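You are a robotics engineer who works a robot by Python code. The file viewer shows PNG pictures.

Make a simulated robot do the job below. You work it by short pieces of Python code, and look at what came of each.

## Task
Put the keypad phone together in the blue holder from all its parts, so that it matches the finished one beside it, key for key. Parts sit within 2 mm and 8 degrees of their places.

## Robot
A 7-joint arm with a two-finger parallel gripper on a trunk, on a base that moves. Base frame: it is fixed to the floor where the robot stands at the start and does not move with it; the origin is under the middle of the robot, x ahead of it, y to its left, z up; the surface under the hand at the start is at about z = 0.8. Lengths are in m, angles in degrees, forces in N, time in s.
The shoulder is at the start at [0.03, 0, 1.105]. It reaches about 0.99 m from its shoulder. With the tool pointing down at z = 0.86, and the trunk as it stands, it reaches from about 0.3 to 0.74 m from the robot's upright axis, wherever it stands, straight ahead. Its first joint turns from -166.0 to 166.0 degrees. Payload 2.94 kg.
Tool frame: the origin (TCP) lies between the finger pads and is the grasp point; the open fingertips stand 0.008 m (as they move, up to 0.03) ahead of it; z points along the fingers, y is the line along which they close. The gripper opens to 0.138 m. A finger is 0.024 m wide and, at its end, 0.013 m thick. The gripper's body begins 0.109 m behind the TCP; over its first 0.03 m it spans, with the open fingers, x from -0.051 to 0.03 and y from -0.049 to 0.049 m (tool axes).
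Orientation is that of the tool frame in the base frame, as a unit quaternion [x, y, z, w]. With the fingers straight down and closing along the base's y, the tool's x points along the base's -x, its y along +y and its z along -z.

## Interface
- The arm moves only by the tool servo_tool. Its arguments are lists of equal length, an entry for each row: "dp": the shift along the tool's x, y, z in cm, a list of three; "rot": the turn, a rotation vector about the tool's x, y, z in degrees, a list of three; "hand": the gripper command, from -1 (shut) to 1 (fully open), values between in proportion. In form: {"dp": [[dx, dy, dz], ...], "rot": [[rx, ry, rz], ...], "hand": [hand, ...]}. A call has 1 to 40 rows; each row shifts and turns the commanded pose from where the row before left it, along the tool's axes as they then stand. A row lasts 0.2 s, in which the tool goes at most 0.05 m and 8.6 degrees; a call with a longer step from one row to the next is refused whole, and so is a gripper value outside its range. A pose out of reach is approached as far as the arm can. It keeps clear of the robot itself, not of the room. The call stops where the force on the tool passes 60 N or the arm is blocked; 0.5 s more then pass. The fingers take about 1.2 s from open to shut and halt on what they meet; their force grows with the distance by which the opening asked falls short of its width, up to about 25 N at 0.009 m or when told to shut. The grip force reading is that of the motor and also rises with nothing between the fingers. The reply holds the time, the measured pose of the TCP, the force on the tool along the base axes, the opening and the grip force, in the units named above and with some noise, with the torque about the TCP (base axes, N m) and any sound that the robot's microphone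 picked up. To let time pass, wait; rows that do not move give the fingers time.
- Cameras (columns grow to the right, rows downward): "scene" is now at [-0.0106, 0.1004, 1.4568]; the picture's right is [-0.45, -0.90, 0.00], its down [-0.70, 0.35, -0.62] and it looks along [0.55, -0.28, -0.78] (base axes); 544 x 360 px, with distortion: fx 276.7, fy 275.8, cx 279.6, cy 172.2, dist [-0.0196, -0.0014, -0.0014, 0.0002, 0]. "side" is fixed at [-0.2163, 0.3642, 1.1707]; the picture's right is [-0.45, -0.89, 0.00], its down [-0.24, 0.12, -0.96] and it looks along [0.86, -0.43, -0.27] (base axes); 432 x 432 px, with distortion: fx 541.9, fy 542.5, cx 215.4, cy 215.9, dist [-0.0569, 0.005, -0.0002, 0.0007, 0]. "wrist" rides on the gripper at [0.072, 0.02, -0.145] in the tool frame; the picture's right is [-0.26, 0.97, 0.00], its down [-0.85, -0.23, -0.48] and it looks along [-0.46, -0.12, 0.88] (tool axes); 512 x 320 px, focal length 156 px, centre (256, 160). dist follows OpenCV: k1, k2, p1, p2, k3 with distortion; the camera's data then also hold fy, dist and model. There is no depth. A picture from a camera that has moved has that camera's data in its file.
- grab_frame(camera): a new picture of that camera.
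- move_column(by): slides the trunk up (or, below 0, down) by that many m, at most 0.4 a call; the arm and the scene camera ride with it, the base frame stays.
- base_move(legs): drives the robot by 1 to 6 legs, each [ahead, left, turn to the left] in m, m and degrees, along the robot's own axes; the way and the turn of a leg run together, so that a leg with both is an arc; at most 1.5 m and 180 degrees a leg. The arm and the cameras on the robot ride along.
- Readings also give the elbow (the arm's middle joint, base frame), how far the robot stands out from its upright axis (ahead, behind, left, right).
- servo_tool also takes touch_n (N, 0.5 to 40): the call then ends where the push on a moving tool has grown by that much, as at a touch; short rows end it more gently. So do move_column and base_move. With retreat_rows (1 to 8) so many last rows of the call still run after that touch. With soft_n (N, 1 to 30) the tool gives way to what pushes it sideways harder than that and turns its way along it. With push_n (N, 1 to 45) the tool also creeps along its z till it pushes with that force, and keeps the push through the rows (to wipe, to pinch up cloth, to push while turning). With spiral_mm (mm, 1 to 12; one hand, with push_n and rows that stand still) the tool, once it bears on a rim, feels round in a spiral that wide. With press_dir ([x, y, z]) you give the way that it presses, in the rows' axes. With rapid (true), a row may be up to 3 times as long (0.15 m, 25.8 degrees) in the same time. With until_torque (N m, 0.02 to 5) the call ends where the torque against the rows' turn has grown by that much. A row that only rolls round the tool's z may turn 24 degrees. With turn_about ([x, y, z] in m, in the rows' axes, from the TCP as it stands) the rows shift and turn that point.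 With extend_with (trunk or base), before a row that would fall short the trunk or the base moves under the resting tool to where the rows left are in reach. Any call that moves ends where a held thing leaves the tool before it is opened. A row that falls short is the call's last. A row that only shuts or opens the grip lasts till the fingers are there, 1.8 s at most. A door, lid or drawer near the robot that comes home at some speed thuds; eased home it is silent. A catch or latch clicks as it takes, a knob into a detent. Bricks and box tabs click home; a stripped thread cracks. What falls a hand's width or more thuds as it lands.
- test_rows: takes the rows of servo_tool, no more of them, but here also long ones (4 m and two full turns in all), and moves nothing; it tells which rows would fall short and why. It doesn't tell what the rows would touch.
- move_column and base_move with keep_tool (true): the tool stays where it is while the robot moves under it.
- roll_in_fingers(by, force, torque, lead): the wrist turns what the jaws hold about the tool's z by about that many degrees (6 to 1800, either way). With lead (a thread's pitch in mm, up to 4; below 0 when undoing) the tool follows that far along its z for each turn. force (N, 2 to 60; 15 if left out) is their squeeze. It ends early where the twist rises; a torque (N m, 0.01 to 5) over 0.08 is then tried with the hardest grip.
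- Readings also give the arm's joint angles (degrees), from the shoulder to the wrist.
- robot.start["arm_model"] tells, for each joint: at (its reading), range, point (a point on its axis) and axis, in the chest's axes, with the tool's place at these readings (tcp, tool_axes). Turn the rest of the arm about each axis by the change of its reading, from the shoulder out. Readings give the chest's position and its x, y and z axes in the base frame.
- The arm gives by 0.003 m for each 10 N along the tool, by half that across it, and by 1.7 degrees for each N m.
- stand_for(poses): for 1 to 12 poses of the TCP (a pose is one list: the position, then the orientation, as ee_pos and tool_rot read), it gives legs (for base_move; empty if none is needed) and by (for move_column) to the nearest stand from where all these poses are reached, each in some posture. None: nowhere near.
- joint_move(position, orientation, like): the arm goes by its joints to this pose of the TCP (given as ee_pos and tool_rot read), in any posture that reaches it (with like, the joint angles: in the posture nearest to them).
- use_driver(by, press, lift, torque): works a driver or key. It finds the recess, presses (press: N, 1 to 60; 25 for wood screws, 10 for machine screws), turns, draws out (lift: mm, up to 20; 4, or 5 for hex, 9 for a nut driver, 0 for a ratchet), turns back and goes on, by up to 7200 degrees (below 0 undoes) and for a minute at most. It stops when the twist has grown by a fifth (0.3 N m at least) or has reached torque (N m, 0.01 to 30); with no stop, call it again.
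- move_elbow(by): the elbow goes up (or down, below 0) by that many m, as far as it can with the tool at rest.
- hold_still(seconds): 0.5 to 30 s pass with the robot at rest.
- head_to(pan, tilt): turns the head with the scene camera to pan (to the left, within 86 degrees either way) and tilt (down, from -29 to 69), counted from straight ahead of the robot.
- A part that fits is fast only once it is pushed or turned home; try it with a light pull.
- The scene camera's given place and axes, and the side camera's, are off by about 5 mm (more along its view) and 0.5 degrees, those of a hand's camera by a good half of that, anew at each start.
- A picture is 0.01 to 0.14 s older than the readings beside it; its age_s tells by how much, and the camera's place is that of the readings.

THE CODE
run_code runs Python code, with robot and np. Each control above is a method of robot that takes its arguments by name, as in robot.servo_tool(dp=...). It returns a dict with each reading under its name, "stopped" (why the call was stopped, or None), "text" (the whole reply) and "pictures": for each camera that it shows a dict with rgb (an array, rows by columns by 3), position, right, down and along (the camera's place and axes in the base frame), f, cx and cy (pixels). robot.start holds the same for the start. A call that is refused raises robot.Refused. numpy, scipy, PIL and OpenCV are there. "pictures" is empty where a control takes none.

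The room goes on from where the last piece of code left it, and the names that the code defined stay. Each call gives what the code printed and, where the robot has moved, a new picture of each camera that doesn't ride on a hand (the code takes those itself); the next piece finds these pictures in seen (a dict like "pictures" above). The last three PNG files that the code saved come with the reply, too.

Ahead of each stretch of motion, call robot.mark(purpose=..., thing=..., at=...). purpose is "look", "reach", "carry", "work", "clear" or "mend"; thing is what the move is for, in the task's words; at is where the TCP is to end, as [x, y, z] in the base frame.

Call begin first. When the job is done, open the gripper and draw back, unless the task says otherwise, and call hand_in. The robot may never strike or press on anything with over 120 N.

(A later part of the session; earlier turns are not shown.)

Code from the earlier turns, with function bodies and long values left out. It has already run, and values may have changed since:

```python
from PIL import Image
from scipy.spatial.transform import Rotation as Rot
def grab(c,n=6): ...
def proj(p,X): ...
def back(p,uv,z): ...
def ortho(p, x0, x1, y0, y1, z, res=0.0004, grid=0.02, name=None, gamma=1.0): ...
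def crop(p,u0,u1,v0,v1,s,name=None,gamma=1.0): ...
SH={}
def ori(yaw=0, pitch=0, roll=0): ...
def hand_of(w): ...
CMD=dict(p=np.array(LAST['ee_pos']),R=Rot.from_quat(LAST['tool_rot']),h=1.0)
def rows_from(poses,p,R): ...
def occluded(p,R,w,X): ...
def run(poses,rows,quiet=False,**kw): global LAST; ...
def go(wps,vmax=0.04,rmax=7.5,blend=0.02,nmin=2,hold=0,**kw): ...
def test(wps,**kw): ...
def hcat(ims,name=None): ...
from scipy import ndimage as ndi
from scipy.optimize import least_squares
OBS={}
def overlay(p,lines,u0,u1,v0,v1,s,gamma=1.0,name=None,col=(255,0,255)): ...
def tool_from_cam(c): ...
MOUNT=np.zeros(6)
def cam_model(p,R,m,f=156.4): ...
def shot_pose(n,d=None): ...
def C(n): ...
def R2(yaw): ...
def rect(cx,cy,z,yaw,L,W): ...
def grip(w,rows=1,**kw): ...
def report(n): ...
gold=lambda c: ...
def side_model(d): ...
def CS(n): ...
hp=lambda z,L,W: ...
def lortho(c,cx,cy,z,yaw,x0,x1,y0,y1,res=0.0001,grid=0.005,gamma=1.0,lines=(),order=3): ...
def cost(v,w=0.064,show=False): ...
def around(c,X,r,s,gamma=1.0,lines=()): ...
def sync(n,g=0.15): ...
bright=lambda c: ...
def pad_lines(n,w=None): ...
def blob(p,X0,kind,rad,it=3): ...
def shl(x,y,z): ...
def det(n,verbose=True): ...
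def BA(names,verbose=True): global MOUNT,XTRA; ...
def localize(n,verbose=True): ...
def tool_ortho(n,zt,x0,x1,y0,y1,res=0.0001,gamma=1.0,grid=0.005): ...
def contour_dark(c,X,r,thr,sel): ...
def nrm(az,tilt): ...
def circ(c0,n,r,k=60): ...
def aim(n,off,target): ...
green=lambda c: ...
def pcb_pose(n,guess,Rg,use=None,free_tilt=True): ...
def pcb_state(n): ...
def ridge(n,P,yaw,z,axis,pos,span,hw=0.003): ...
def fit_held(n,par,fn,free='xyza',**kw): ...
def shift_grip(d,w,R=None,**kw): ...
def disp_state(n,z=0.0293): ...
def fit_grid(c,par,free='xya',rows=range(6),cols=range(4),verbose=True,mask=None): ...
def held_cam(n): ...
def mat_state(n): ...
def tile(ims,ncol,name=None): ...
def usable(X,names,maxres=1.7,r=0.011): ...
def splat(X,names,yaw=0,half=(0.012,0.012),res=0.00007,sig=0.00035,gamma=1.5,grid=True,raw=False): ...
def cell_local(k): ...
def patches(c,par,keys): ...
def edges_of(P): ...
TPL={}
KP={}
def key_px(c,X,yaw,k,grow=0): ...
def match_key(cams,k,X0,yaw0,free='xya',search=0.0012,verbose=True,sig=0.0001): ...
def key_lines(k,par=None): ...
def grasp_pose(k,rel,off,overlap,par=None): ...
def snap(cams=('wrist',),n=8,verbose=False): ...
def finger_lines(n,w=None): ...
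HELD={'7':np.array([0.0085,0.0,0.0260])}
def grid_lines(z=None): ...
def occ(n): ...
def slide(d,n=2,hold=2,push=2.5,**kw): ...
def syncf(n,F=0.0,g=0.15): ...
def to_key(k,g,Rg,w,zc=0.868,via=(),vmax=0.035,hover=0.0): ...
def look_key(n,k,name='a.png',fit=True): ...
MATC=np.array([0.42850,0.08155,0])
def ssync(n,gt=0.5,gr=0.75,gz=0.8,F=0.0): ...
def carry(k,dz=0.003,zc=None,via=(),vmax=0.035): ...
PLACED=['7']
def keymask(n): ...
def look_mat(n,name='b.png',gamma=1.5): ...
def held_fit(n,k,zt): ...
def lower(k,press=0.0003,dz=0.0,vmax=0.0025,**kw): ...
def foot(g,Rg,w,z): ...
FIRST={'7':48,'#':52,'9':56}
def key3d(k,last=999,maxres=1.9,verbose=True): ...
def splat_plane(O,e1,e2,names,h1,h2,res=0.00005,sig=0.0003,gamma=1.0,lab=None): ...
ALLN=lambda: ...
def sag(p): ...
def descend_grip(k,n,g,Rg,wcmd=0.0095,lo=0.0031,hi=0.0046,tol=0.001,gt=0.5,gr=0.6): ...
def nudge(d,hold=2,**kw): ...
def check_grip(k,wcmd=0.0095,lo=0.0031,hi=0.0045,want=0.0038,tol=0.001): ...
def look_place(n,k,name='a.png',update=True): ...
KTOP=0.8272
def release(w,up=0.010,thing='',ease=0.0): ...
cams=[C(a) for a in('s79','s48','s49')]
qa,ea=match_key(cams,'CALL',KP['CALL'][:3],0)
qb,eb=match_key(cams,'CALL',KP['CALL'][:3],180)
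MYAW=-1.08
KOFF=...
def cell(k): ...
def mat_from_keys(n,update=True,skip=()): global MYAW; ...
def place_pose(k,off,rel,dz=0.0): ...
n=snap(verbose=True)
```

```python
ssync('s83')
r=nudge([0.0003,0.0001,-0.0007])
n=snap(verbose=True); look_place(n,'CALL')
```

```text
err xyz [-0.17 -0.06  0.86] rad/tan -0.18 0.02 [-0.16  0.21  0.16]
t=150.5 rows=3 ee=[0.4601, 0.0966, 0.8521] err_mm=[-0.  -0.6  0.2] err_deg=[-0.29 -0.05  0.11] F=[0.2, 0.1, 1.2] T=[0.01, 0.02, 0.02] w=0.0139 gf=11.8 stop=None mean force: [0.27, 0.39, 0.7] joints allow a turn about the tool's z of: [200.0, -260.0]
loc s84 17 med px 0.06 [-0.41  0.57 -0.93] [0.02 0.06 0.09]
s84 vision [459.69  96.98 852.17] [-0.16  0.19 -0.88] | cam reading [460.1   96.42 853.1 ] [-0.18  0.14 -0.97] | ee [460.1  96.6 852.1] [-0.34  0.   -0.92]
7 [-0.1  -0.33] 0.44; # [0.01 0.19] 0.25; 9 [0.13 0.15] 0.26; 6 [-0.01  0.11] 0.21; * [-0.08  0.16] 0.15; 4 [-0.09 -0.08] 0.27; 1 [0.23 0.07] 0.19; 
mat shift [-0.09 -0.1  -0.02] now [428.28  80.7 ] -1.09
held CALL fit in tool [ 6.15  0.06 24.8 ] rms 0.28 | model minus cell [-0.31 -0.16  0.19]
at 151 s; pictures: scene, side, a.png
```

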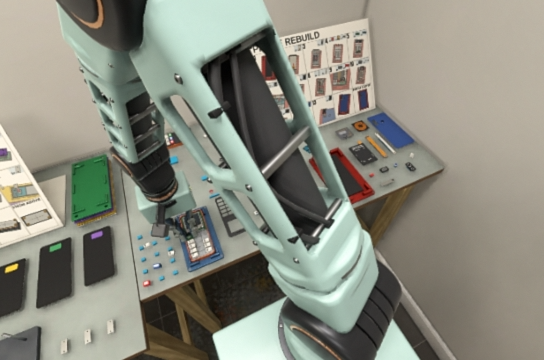

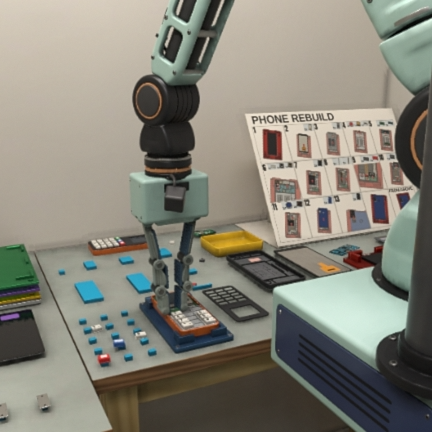

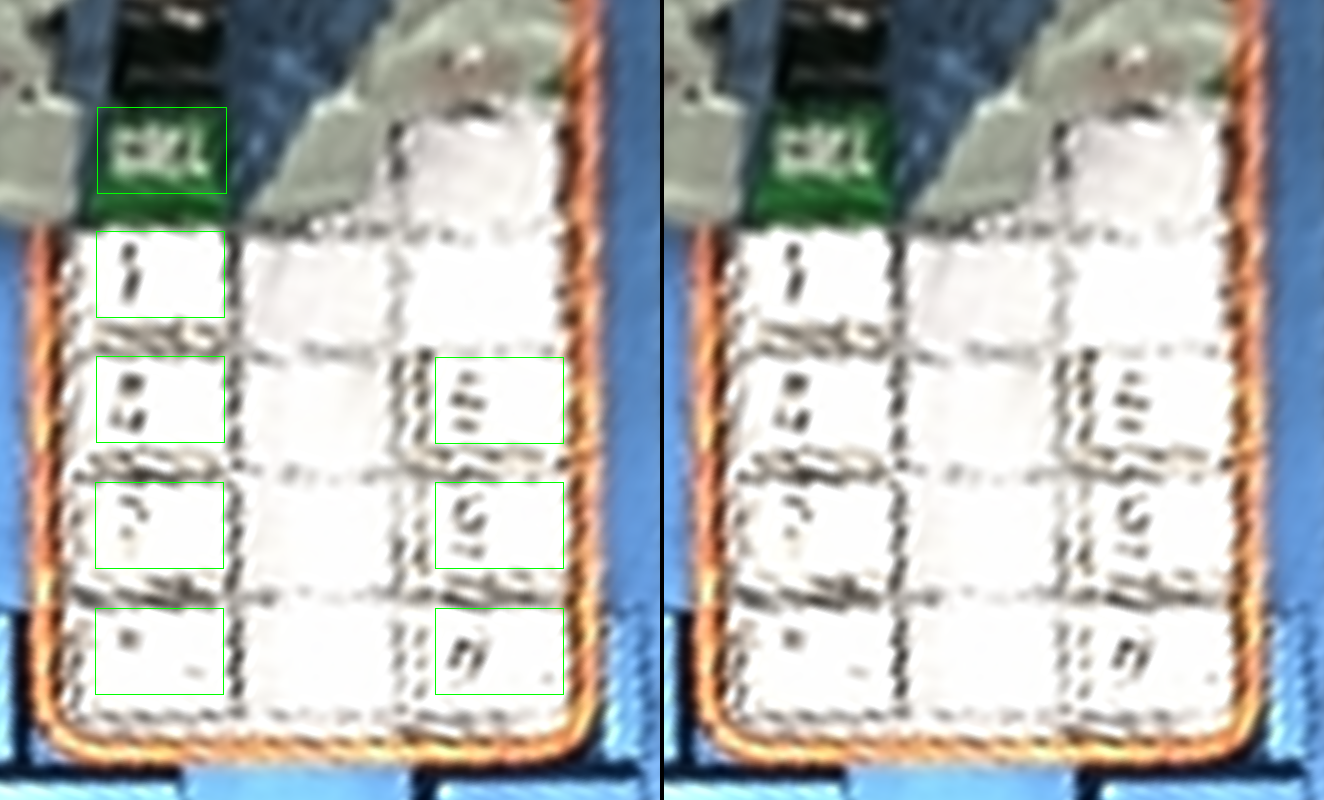

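```python
i1=ortho(C('s69'),0.33,0.52,-0.72,-0.52,0.799,res=0.0003,grid=0.02,gamma=2.2)
sc=SH['s3']['scene'] if 'scene' in SH['s3'] else None
sc=grab('scene',8)
i2=ortho(sc,0.33,0.52,-0.72,-0.52,0.799,res=0.0003,grid=0.02,gamma=1.0)
hcat([i1,i2]).save('a.png')
crop(C('s69'),0,130,150,280,8,gamma=2.2).save('b.png')
for yaw in(-30,-60,-90,-130):
    print(yaw,test([(CMD['p']+[0,0,0.03],None,None),(np.array([0.47,-0.25,0.89]),ori(yaw/2),None),(np.array([0.435,-0.597,0.88]),ori(yaw),None),(np.array([0.435,-0.597,0.831]),ori(yaw),None)]))
```

```text
-30 every row is in reach
-60 every row is in reach
-90 every row is in reach
-130 every row is in reach
at 151 s; pictures: scene, side, a.png, b.png
```

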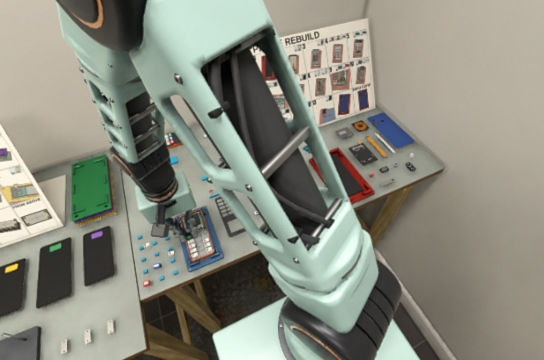

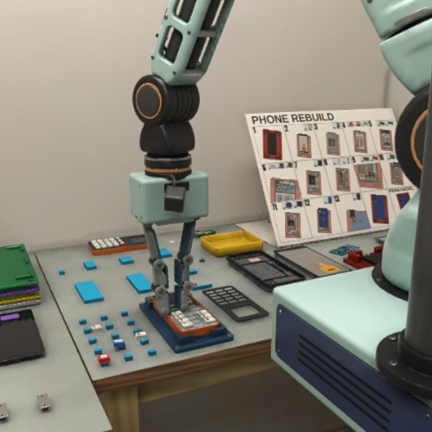

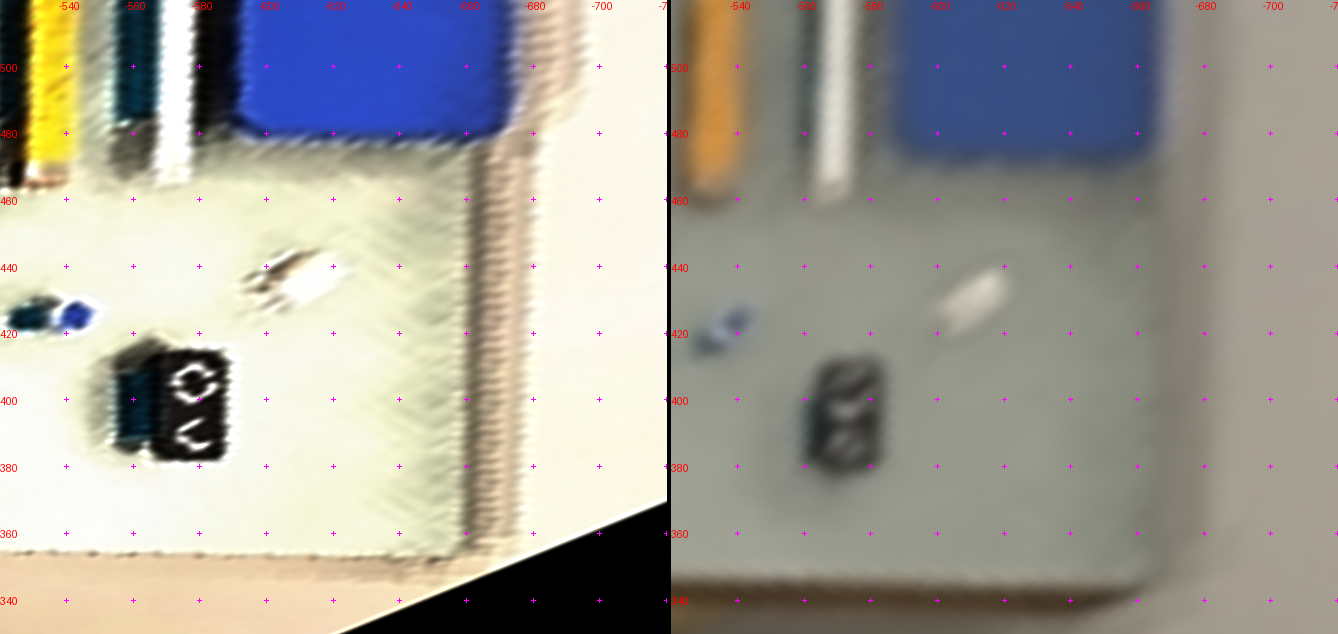

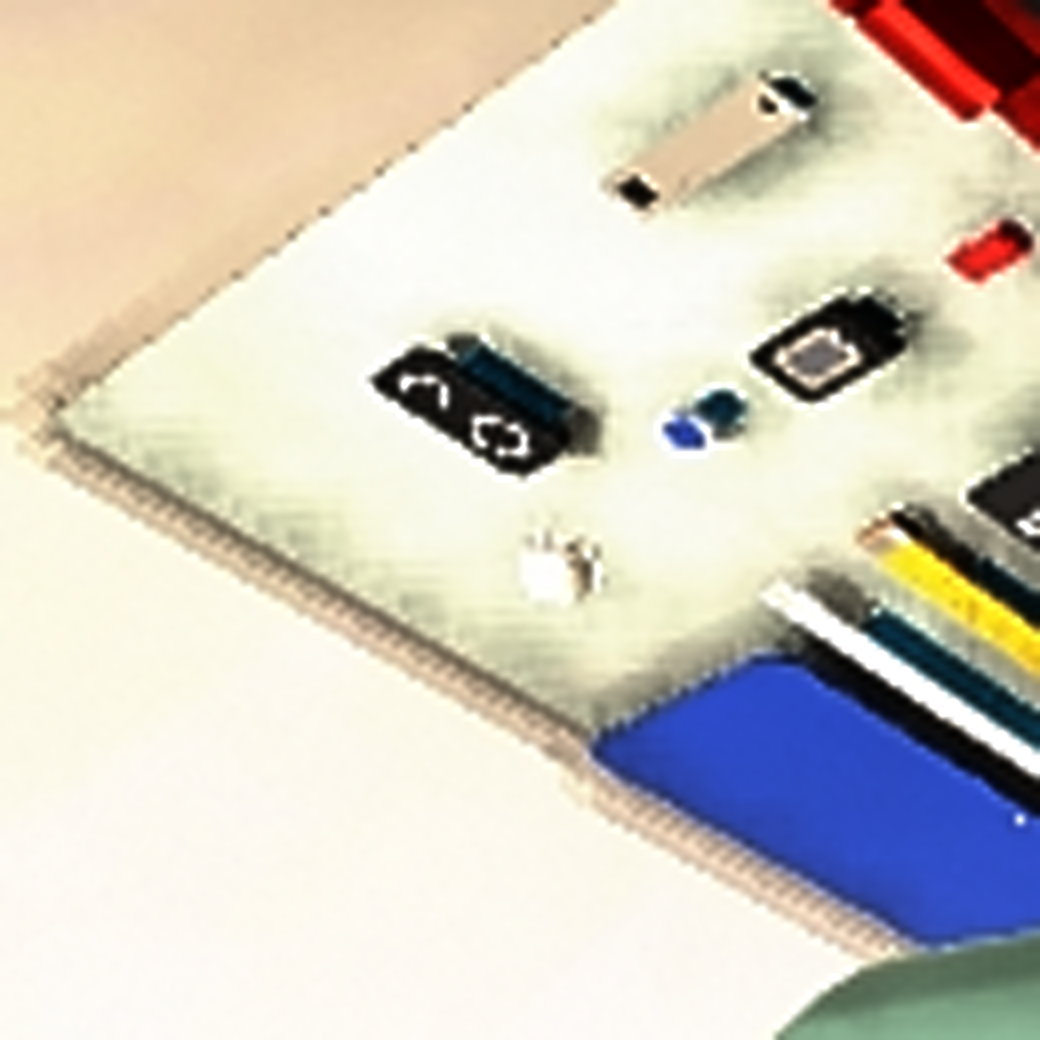

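```python
ssync('s84'); PLACED.append('CALL'); FIRST['CALL']=85
release(0.0175,thing='call key',ease=0.0008)
robot.mark(purpose='reach',thing='key 3',at=[0.433,-0.597,0.831])
p0=CMD['p'].copy(); t=np.array([0.459,-0.568,0.866])
wps=[(np.r_[p0[:2],0.878],None,None),(np.array([0.47,-0.25,0.888]),ori(-62),hand_of(0.020)),(t+[0,0.02,0.014],ori(-118),hand_of(0.020)),(t,ori(-120),hand_of(0.020))]
print(test(wps))
r=go(wps,vmax=0.045,blend=0.015)
n=snap(verbose=True)
overlay(C(n),[],0,512,0,320,2.5,gamma=1.6).save('c.png')
hcat([ortho(C(n),0.36,0.52,-0.70,-0.52,0.799,res=0.00025,grid=0.02,gamma=1.5),lortho(C(n),0.435,-0.598,0.8056,0,-0.015,0.015,-0.015,0.015,res=0.00005,gamma=1.2)]).save('a.png')
```

```text
err xyz [-0.41 -0.22  0.27] rad/tan -0.47 -0.03 [-0.11  0.14  0.15]
t=151.1 rows=2 ee=[0.4601, 0.0966, 0.8523] err_mm=[ 0.2 -0.5 -0.6] err_deg=[-0.28 -0.07  0.09] F=[0.1, 0.3, 0.1] T=[0.01, -0.03, -0.04] w=0.0177 gf=0.0 stop=None joints allow a turn about the tool's z of: [200.0, -260.0]
every row is in reach
t=155.3 rows=19 ee=[0.4599, -0.568, 0.8677] err_mm=[0.9 0.  1.7] err_deg=[ 0.    0.   -0.16] F=[-0.2, -1.0, 0.8] T=[-0.04, -0.05, 0.01] w=0.0196 gf=0.0 stop=None joints allow a turn about the tool's z of: [140.0, -270.0]
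   q [36.7, 53.2, -33.2, 77.5, 31.1, 58.3, 44.5] chest [0.1004, -0.0716, 1.1061]
no landmarks
no landmarks
s85 vision [ 459.55 -566.81  866.93] [   0.23   -0.25 -120.24] | cam reading [ 459.55 -566.81  866.93] [   0.23   -0.25 -120.24] | ee [ 459.9 -568.   867.7] [   0.      0.   -120.16]
at 155 s; pictures: scene, side, c.png, a.png
```

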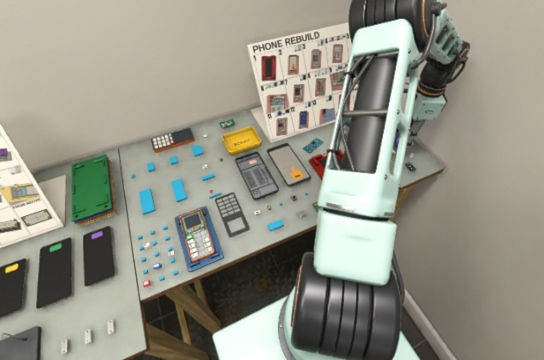

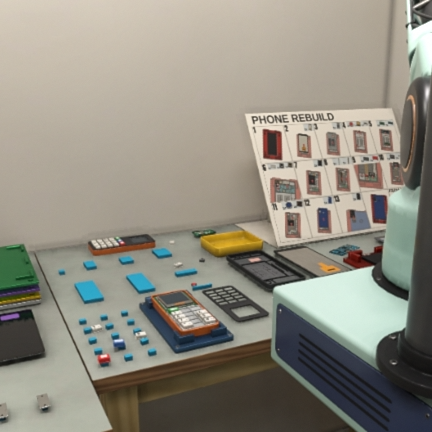

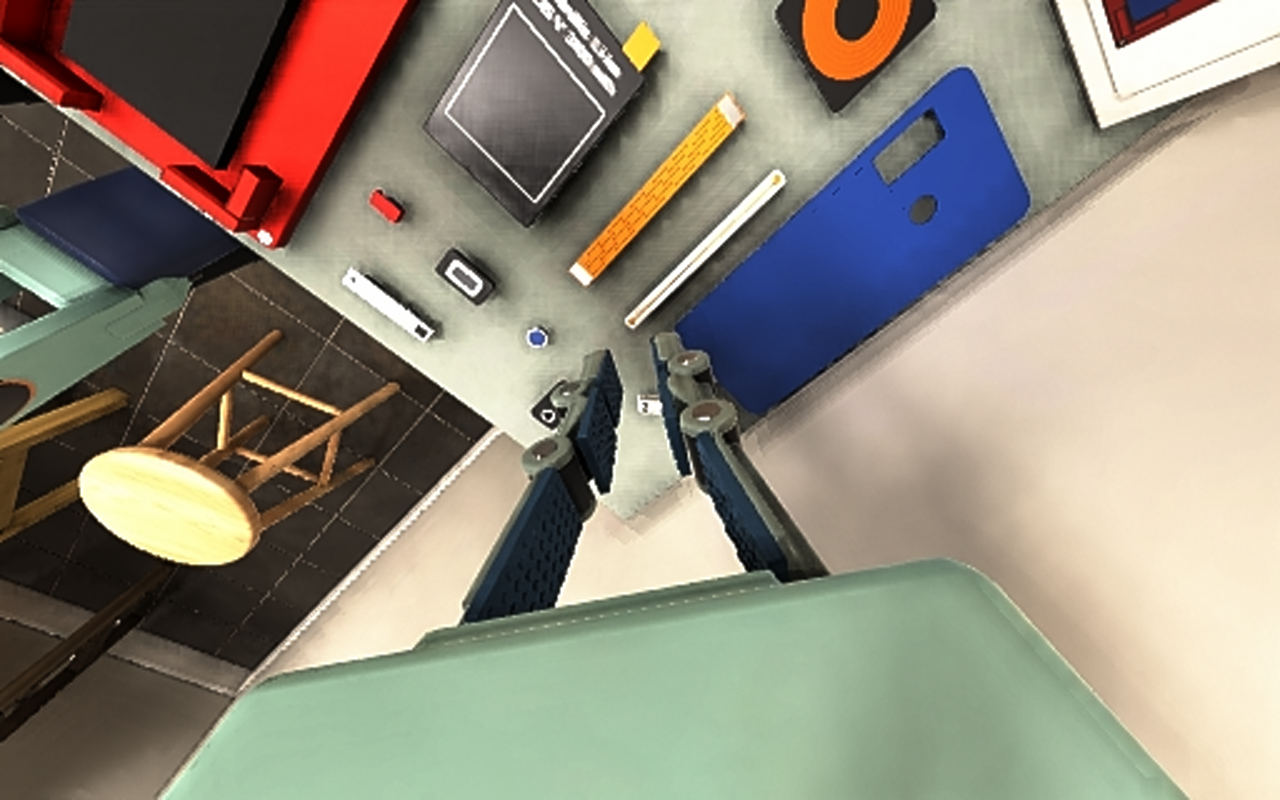

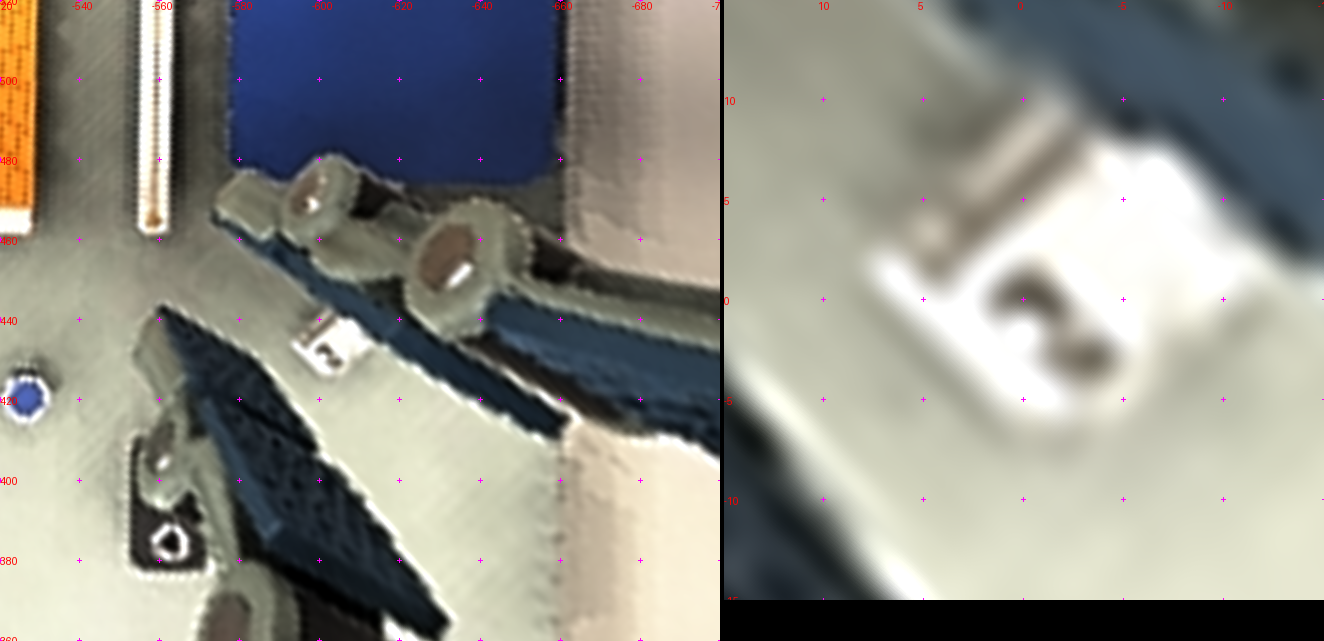

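```python
c=C('s85')
q,e=match_key([c],'3',[0.4363,-0.6017,0.8056],45,search=0.0015)
match_key([c],'4',[0.4363,-0.6017,0.8056],45,search=0.0015)
hcat([lortho(c,q[0],q[1],0.8056,q[3],-0.012,0.012,-0.012,0.012,res=0.00005,gamma=1.2,lines=[rect(*q,0.0086,0.0128)]),Image.fromarray((255-255*TPL['3'][::-1,::-1]/TPL['3'].max()).astype(np.uint8)).convert('RGB').resize((400,320))]).save('a.png')
# baseboard foot on the floor
crop(c,90,210,160,290,8,gamma=1.0).save('b.png')
D=np.array([np.r_[(shot_pose(k)[0]-shot_pose(k,np.zeros(6))[0]),shot_pose(k)[0]-SH[k]['ee']] for k in ALLN() if len(OBS.get(k,[]))>5])*1000
print(D.mean(0).round(2),D.std(0).round(2))
zs=[]
for i in range(6):
    cc=grab('wrist',4); zs.append(tool_from_cam(cc)[0]); 
print((np.array(zs)*1000).round(2))
```

```text
3 [ 435.84 -601.83  805.6 ] yaw 37.2 rms 0.08 views 1
4 [ 435.33 -602.55  805.6 ] yaw 48.8 rms 0.68 views 1
[-0.33 -0.02 -0.43 -0.76 -0.06 -0.03] [0.62 0.58 0.63 0.58 0.63 0.65]
[[ 459.55 -566.81  866.93]
 [ 459.55 -566.81  866.93]
 [ 459.55 -566.81  866.93]
 [ 459.55 -566.81  866.93]
 [ 459.55 -566.81  866.93]
 [ 459.55 -566.81  866.93]]
at 155 s; pictures: a.png, b.png
```

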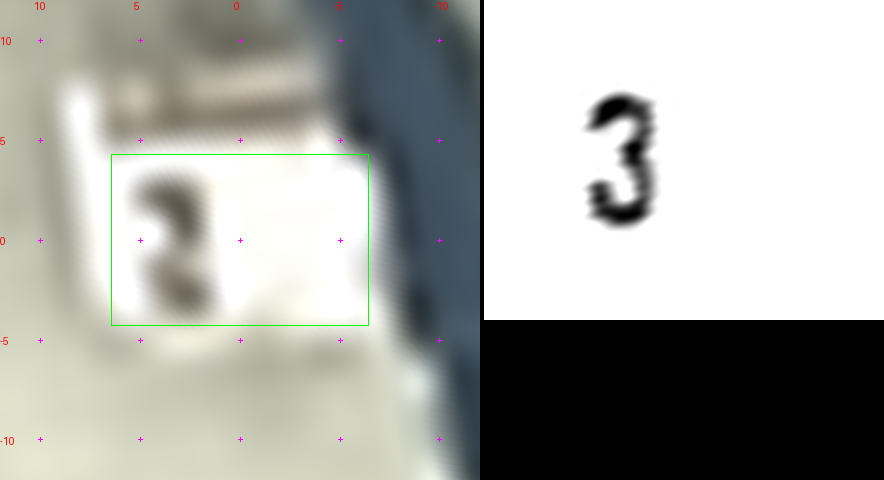

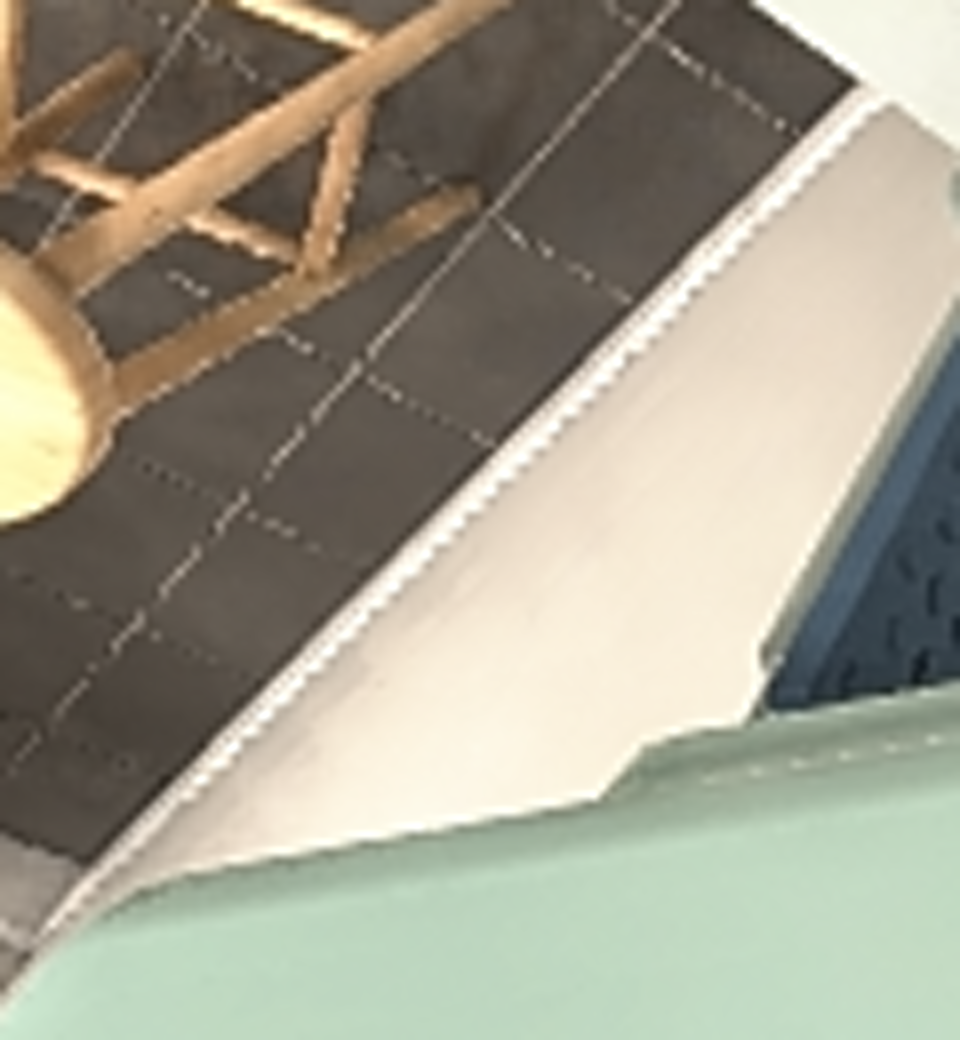

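```python
KP['3']=np.array([0.4359,-0.6018,0.80555,42.0])
g,Rg=grasp_pose('3',180,(0.006,0),0.0039); print(g)
robot.mark(purpose='reach',thing='key 3',at=g.tolist())
ssync('s85',gt=0.7,gr=0.7,gz=0.85)
r=go([(g+[0,0,0.012],Rg,None),(g,Rg,None)],vmax=0.012,blend=0.006,touch_n=3,quiet=True)
n=snap(verbose=True); look_key(n,'3')
```

```text
[ 0.44035887 -0.59778522  0.8307521 ]
err xyz [0.55 1.19 0.93] rad/tan -0.64 1.15 [-0.09 -0.27 -0.24]
t=157.9 rows=7 ee=[0.4405, -0.5986, 0.8312] err_mm=[ 0.1 -0.8  0.4] err_deg=[ 0.11  0.04 -0.16] F=[-0.4, -0.6, 1.2] T=[0.02, 0.04, 0.02] w=0.0196 gf=0.1 stop=None joints allow a turn about the tool's z of: [130.0, -280.0]
no landmarks
no landmarks
s86 vision [ 441.16 -598.5   831.73] [   0.15    0.22 -138.2 ] | cam reading [ 441.16 -598.5   831.73] [   0.15    0.22 -138.2 ] | ee [ 440.5 -598.6  831.2] [   0.      0.15 -138.16]
3 [ 435.86 -602.49  805.55] yaw 41.6 rms 0.39 views 1
KP in tool [-6.2  -0.99 26.16] overlap 2.93
at 158 s; pictures: scene, side, a.png
```

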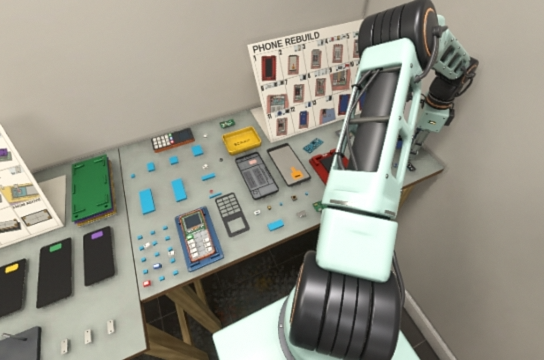

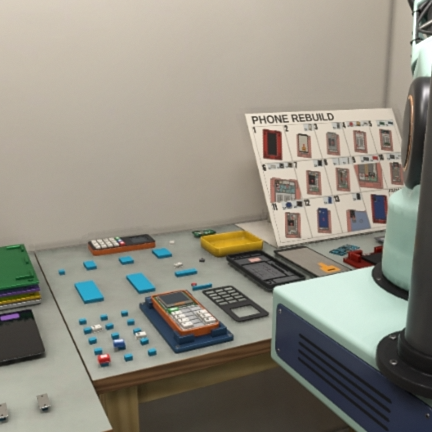

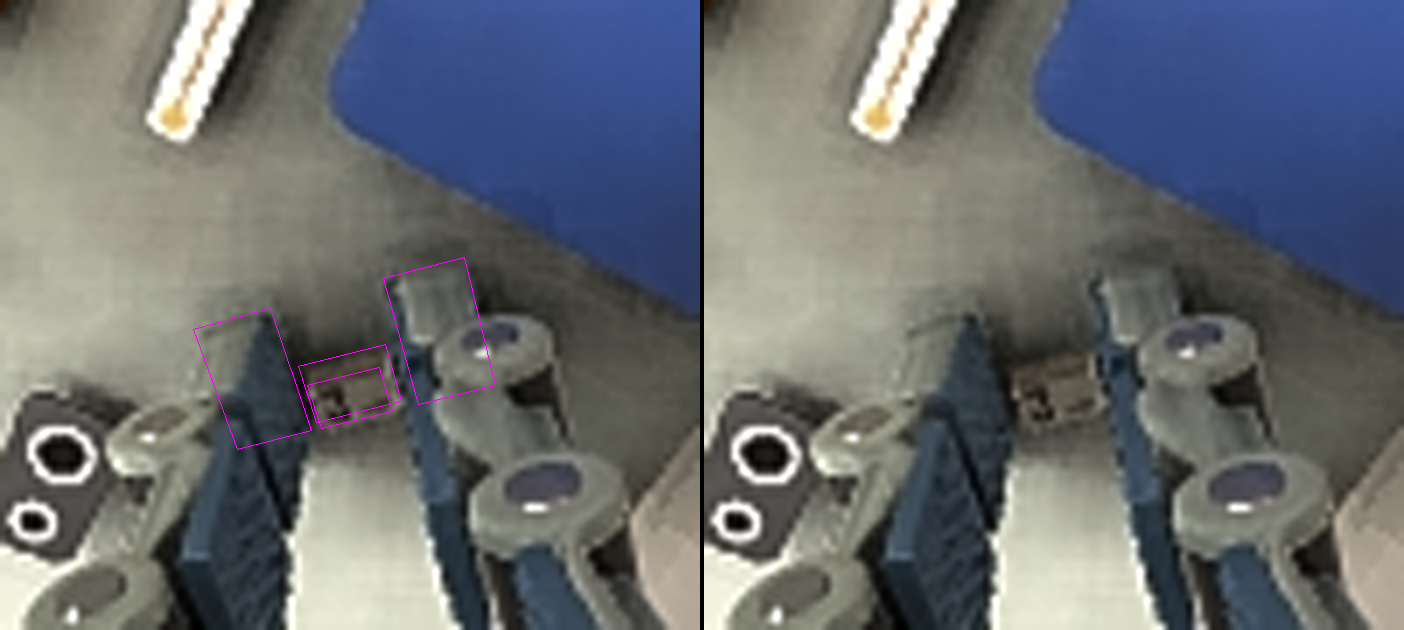

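```python
KP['3'][:2]=[0.43586,-0.60249]
r=grip(0.0095); n=snap(verbose=True); look_key(n,'3',fit=False)
zt=np.mean([shot_pose('s86')[0][2]-0.00043,SH['s86']['ee'][2],shot_pose(n)[0][2]-0.00043,SH[n]['ee'][2],CMD['p'][2]])-0.80555; print('top below TCP',zt)
for m in('s86',n):
    q,e=match_key([held_cam(m)],'3',[0.0066,0,-zt],180,free='xy')
hcat([tool_ortho(m,zt,-0.003,0.016,-0.011,0.011,res=0.00005,gamma=0.7) for m in('s86',n)]).save('b.png')
```

```text
t=158.4 rows=1 ee=[0.4414, -0.5998, 0.8341] err_mm=[ 1.  -2.   3.3] err_deg=[ 0.11  0.04 -0.16] F=[-0.7, 0.4, 3.8] T=[0.0, 0.07, -0.01] w=0.0129 gf=7.9 stop=None mean force: [-0.11, 0.46, 1.94] joints allow a turn about the tool's z of: [130.0, -280.0]
no landmarks
no landmarks
s87 vision [ 441.01 -597.99  834.52] [   0.16    0.14 -138.24] | cam reading [ 441.01 -597.99  834.52] [   0.16    0.14 -138.24] | ee [ 441.4 -599.8  834.1] [   0.      0.15 -138.16]
KP in tool [-6.91 -0.05 28.96] overlap 0.13
top below TCP 0.026738435516089343
3 [  6.94  -0.59 -26.74] yaw 180.0 rms 0.36 views 1
3 [  6.32  -0.39 -26.74] yaw 180.0 rms 0.51 views 1
at 158 s; pictures: scene, side, a.png, b.png
```

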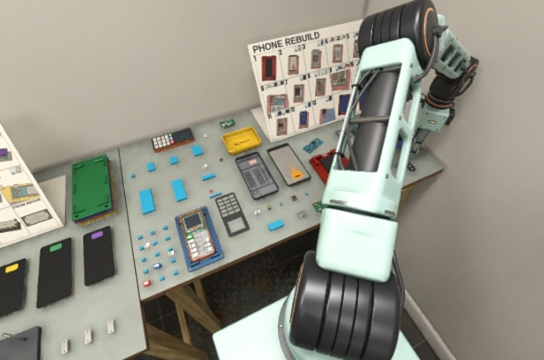

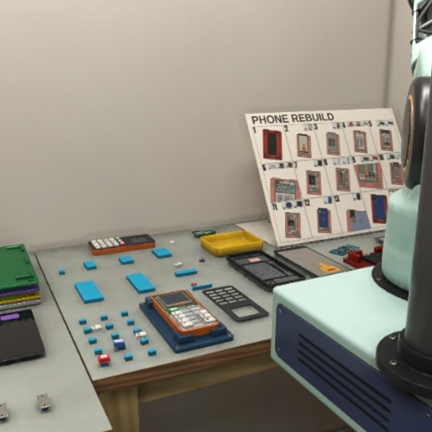

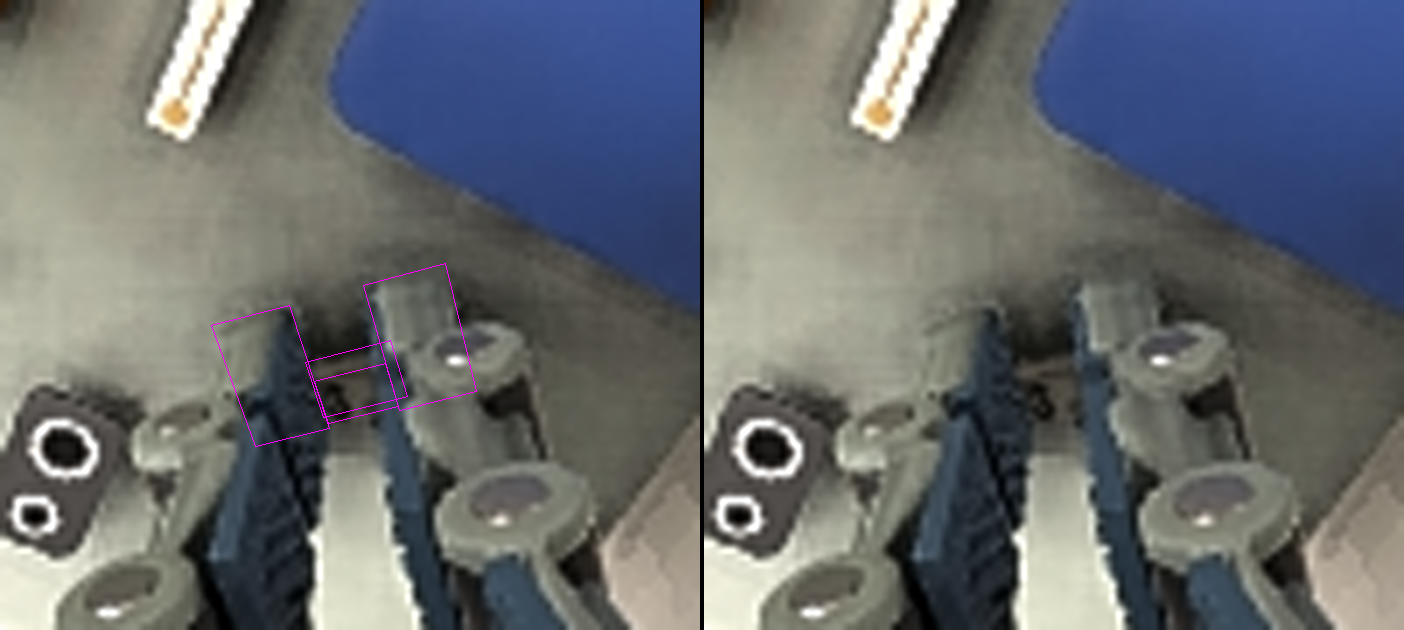

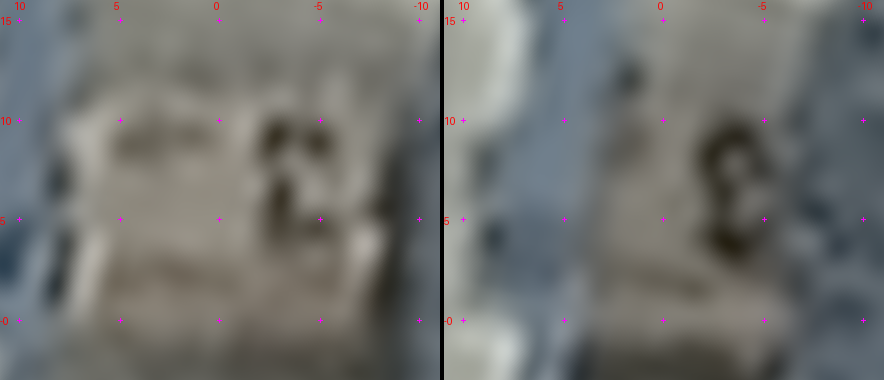

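```python
def register(a,b,z=0.806):
    ca=C(a); pa,Ra=shot_pose(a); ga=ndi.gaussian_filter(ca['rgb'].astype(float).mean(2),0.9); gb=ndi.gaussian_filter(SH[b]['wrist']['rgb'].astype(float).mean(2),0.9)
    hp=lambda g:(g-ndi.gaussian_filter(g,3))/(ndi.gaussian_filter(g,3)+20)
    ga=hp(ga); gb=hp(gb); vv,uu=np.mgrid[4:316,4:508]; uv=np.stack([uu,vv],-1).reshape(-1,2); X=back(ca,uv,z)
    ok=(X[:,0]>0.36)&(X[:,0]<0.66)&(X[:,1]>-0.65)&(X[:,1]<-0.42)&(np.abs(ga[uv[:,1],uv[:,0]])>0.02); uv=uv[ok]; X=X[ok]
    ok=~occluded(pa,Ra,0.03,X)&~occluded(pa,Ra,0.005,X); uv=uv[ok]; X=X[ok]; va=ga[uv[:,1],uv[:,0]]
    def f(d):
        q=proj(cam_model(pa+d[:3],Rot.from_rotvec(d[3:])*Ra,MOUNT),X); return np.r_[(ndi.map_coordinates(gb,[q[:,1],q[:,0]],order=1)-va)/0.03,d[3:]/0.001]
    s=least_squares(lambda y:f((y-10)*1e-3),np.array([10,10,11.5,10,10,10.]),loss='soft_l1',diff_step=0.005); d=(s.x-10)*1e-3
    print(len(X),'shift',(d[:3]*1000).round(2),np.degrees(d[3:]).round(2),'rms',np.sqrt(np.mean(s.fun**2)).round(2)); return d
d=register('s86','s87')
```

```text
14159 shift [-0.17 -0.11  1.74] [-0.02 -0.02 -0.02] rms 0.6
at 158 s; pictures: none, as the robot has not moved
```

```python
p0=CMD['p'].copy(); t=p0+[0,0,-0.0008]
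robot.mark(purpose='mend',thing='key 3',at=t.tolist())
poses=[(p0,CMD['R'],hand_of(0.0185)),(t,CMD['R'],hand_of(0.0185))]
r=run(poses,rows_from(poses,CMD['p'],CMD['R']),quiet=True)
n=snap(verbose=False); d=register('s86',n)
if -0.0012<d[2]<-0.0004:
    r=grip(0.0095); n=snap(verbose=False); d=register('s86',n); report(n)
    hcat([tool_ortho(m,0.025,-0.003,0.016,-0.011,0.011,res=0.00005,gamma=0.7) for m in('s88',n)]).save('b.png')
```

```text
t=159.4 rows=2 ee=[0.4401, -0.5984, 0.8295] err_mm=[-0.3 -0.6 -0.5] err_deg=[ 0.11  0.04 -0.16] F=[-0.4, -0.6, -0.6] T=[-0.01, 0.0, 0.0] w=0.0184 gf=0.1 stop=None joints allow a turn about the tool's z of: [130.0, -280.0]
no landmarks
no landmarks
14159 shift [-0.16 -0.05 -1.37] [-0.03  0.06 -0.03] rms 0.59
at 159 s; pictures: scene, side
```

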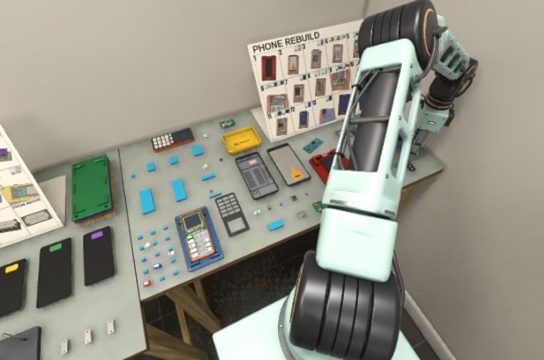

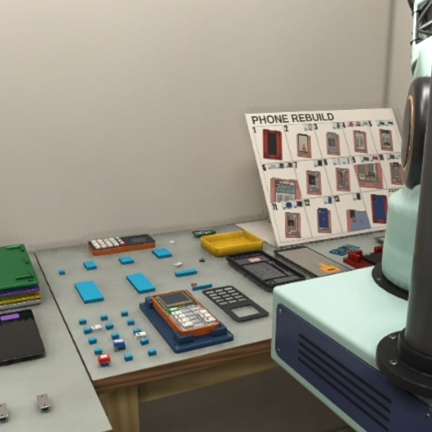

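```python
report('s88')
r=grip(0.0095); n=snap(verbose=False); d89=register('s86',n); report(n)
hcat([tool_ortho(m,0.0246,-0.003,0.016,-0.011,0.011,res=0.00005,gamma=0.7) for m in('s88',n)]).save('b.png')
```

```text
s88 vision [ 441.25 -598.31  830.11] [   0.18    0.11 -138.25] | cam reading [ 441.25 -598.31  830.11] [   0.18    0.11 -138.25] | ee [ 440.1 -598.4  829.5] [   0.      0.15 -138.16]
t=160.1 rows=1 ee=[0.44, -0.5984, 0.8295] err_mm=[-0.4 -0.6 -0.5] err_deg=[ 0.11  0.04 -0.16] F=[0.2, -0.7, 0.0] T=[-0.04, 0.01, 0.0] w=0.014 gf=12.0 stop=None mean force: [-0.21, -0.09, 0.19] joints allow a turn about the tool's z of: [130.0, -280.0]
no landmarks
no landmarks
14159 shift [-0.22 -0.04 -1.41] [-0.02  0.04 -0.03] rms 0.61
s89 vision [ 441.26 -598.2   830.1 ] [   0.19    0.12 -138.25] | cam reading [ 441.26 -598.2   830.1 ] [   0.19    0.12 -138.25] | ee [ 440.  -598.4  829.5] [   0.      0.15 -138.16]
at 160 s; pictures: scene, side, b.png
```

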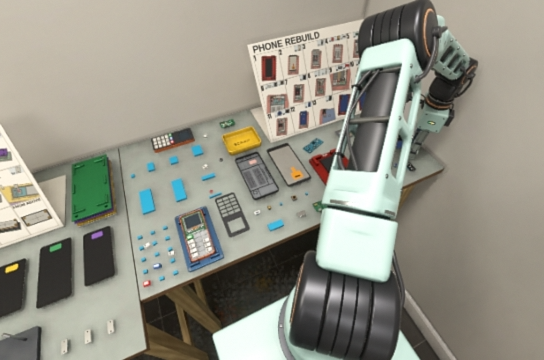

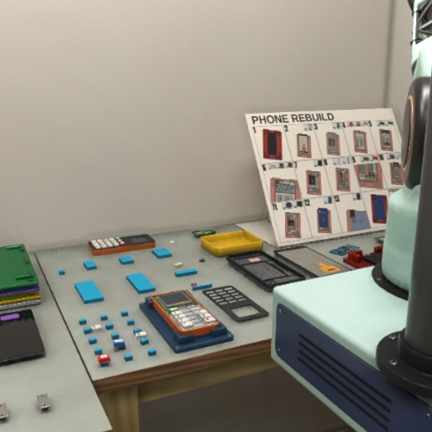

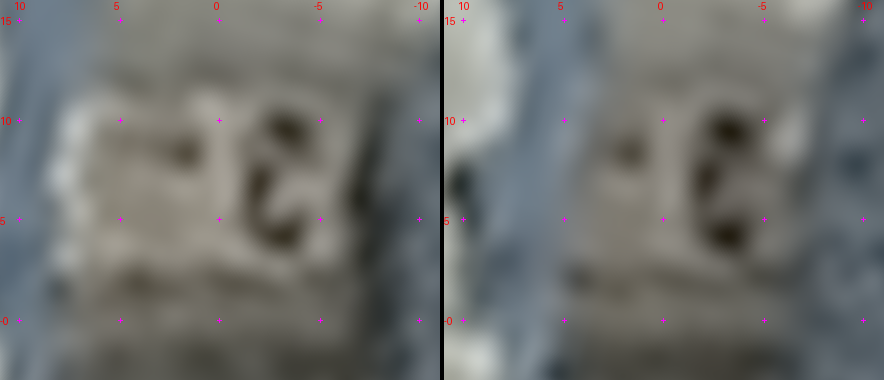

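```python
q,e=match_key([held_cam('s89')],'3',[0.0068,0,-0.0246],180,free='xy')
HELD['3']=np.array([-q[0],0.0,0.0246])
CMD['p']=CMD['p']+[0,-0.0004,0.0001]
p0=CMD['p'].copy()
pp,Rp=place_pose('3',HELD['3'],180,0.004); robot.mark(purpose='carry',thing='key 3',at=(pp-[0,0,0.004]).tolist())
wps=[(p0+[0,0.002,0.04],None,None),(np.array([0.455,-0.45,0.886]),ori(-146),None),(np.r_[pp[:2],0.870],Rp,None),(pp+sag(pp),Rp,None)]
print(test(wps))
r=go(wps,vmax=0.045,blend=0.014,quiet=True)
n=snap(verbose=True); look_place(n,'3')
overlay(C(n),[],0,512,0,320,2.5,gamma=1.6).save('c.png')
```

```text
3 [  6.63   0.06 -24.6 ] yaw 180.0 rms 0.46 views 1
every row is in reach
t=164.1 rows=18 ee=[0.4473, 0.0626, 0.8557] err_mm=[ 0.1 -0.7 -0.4] err_deg=[-0.   -0.23 -0.17] F=[-0.1, -0.9, 0.6] T=[0.03, 0.01, -0.02] w=0.014 gf=11.7 stop=None joints allow a turn about the tool's z of: [30.0, -360.0]
loc s90 26 med px 0.05 [-0.89 -0.12  0.19] [ 0.01 -0.05  0.  ]
s90 vision [445.95  63.49 855.71] [ -0.53   0.07 178.83] | cam reading [446.84  63.6  855.52] [ -0.44   0.1  178.83] | ee [447.3  62.6 855.7] [ -0.36  -0.   178.74]

mat shift [0. 0. 0.] now [428.28  80.7 ] -1.09
held 3 fit in tool [-6.83  0.2  24.6 ] rms 0.44 | model minus cell [-1.07  0.13  3.87]
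at 164 s; pictures: scene, side, a.png, c.png
```

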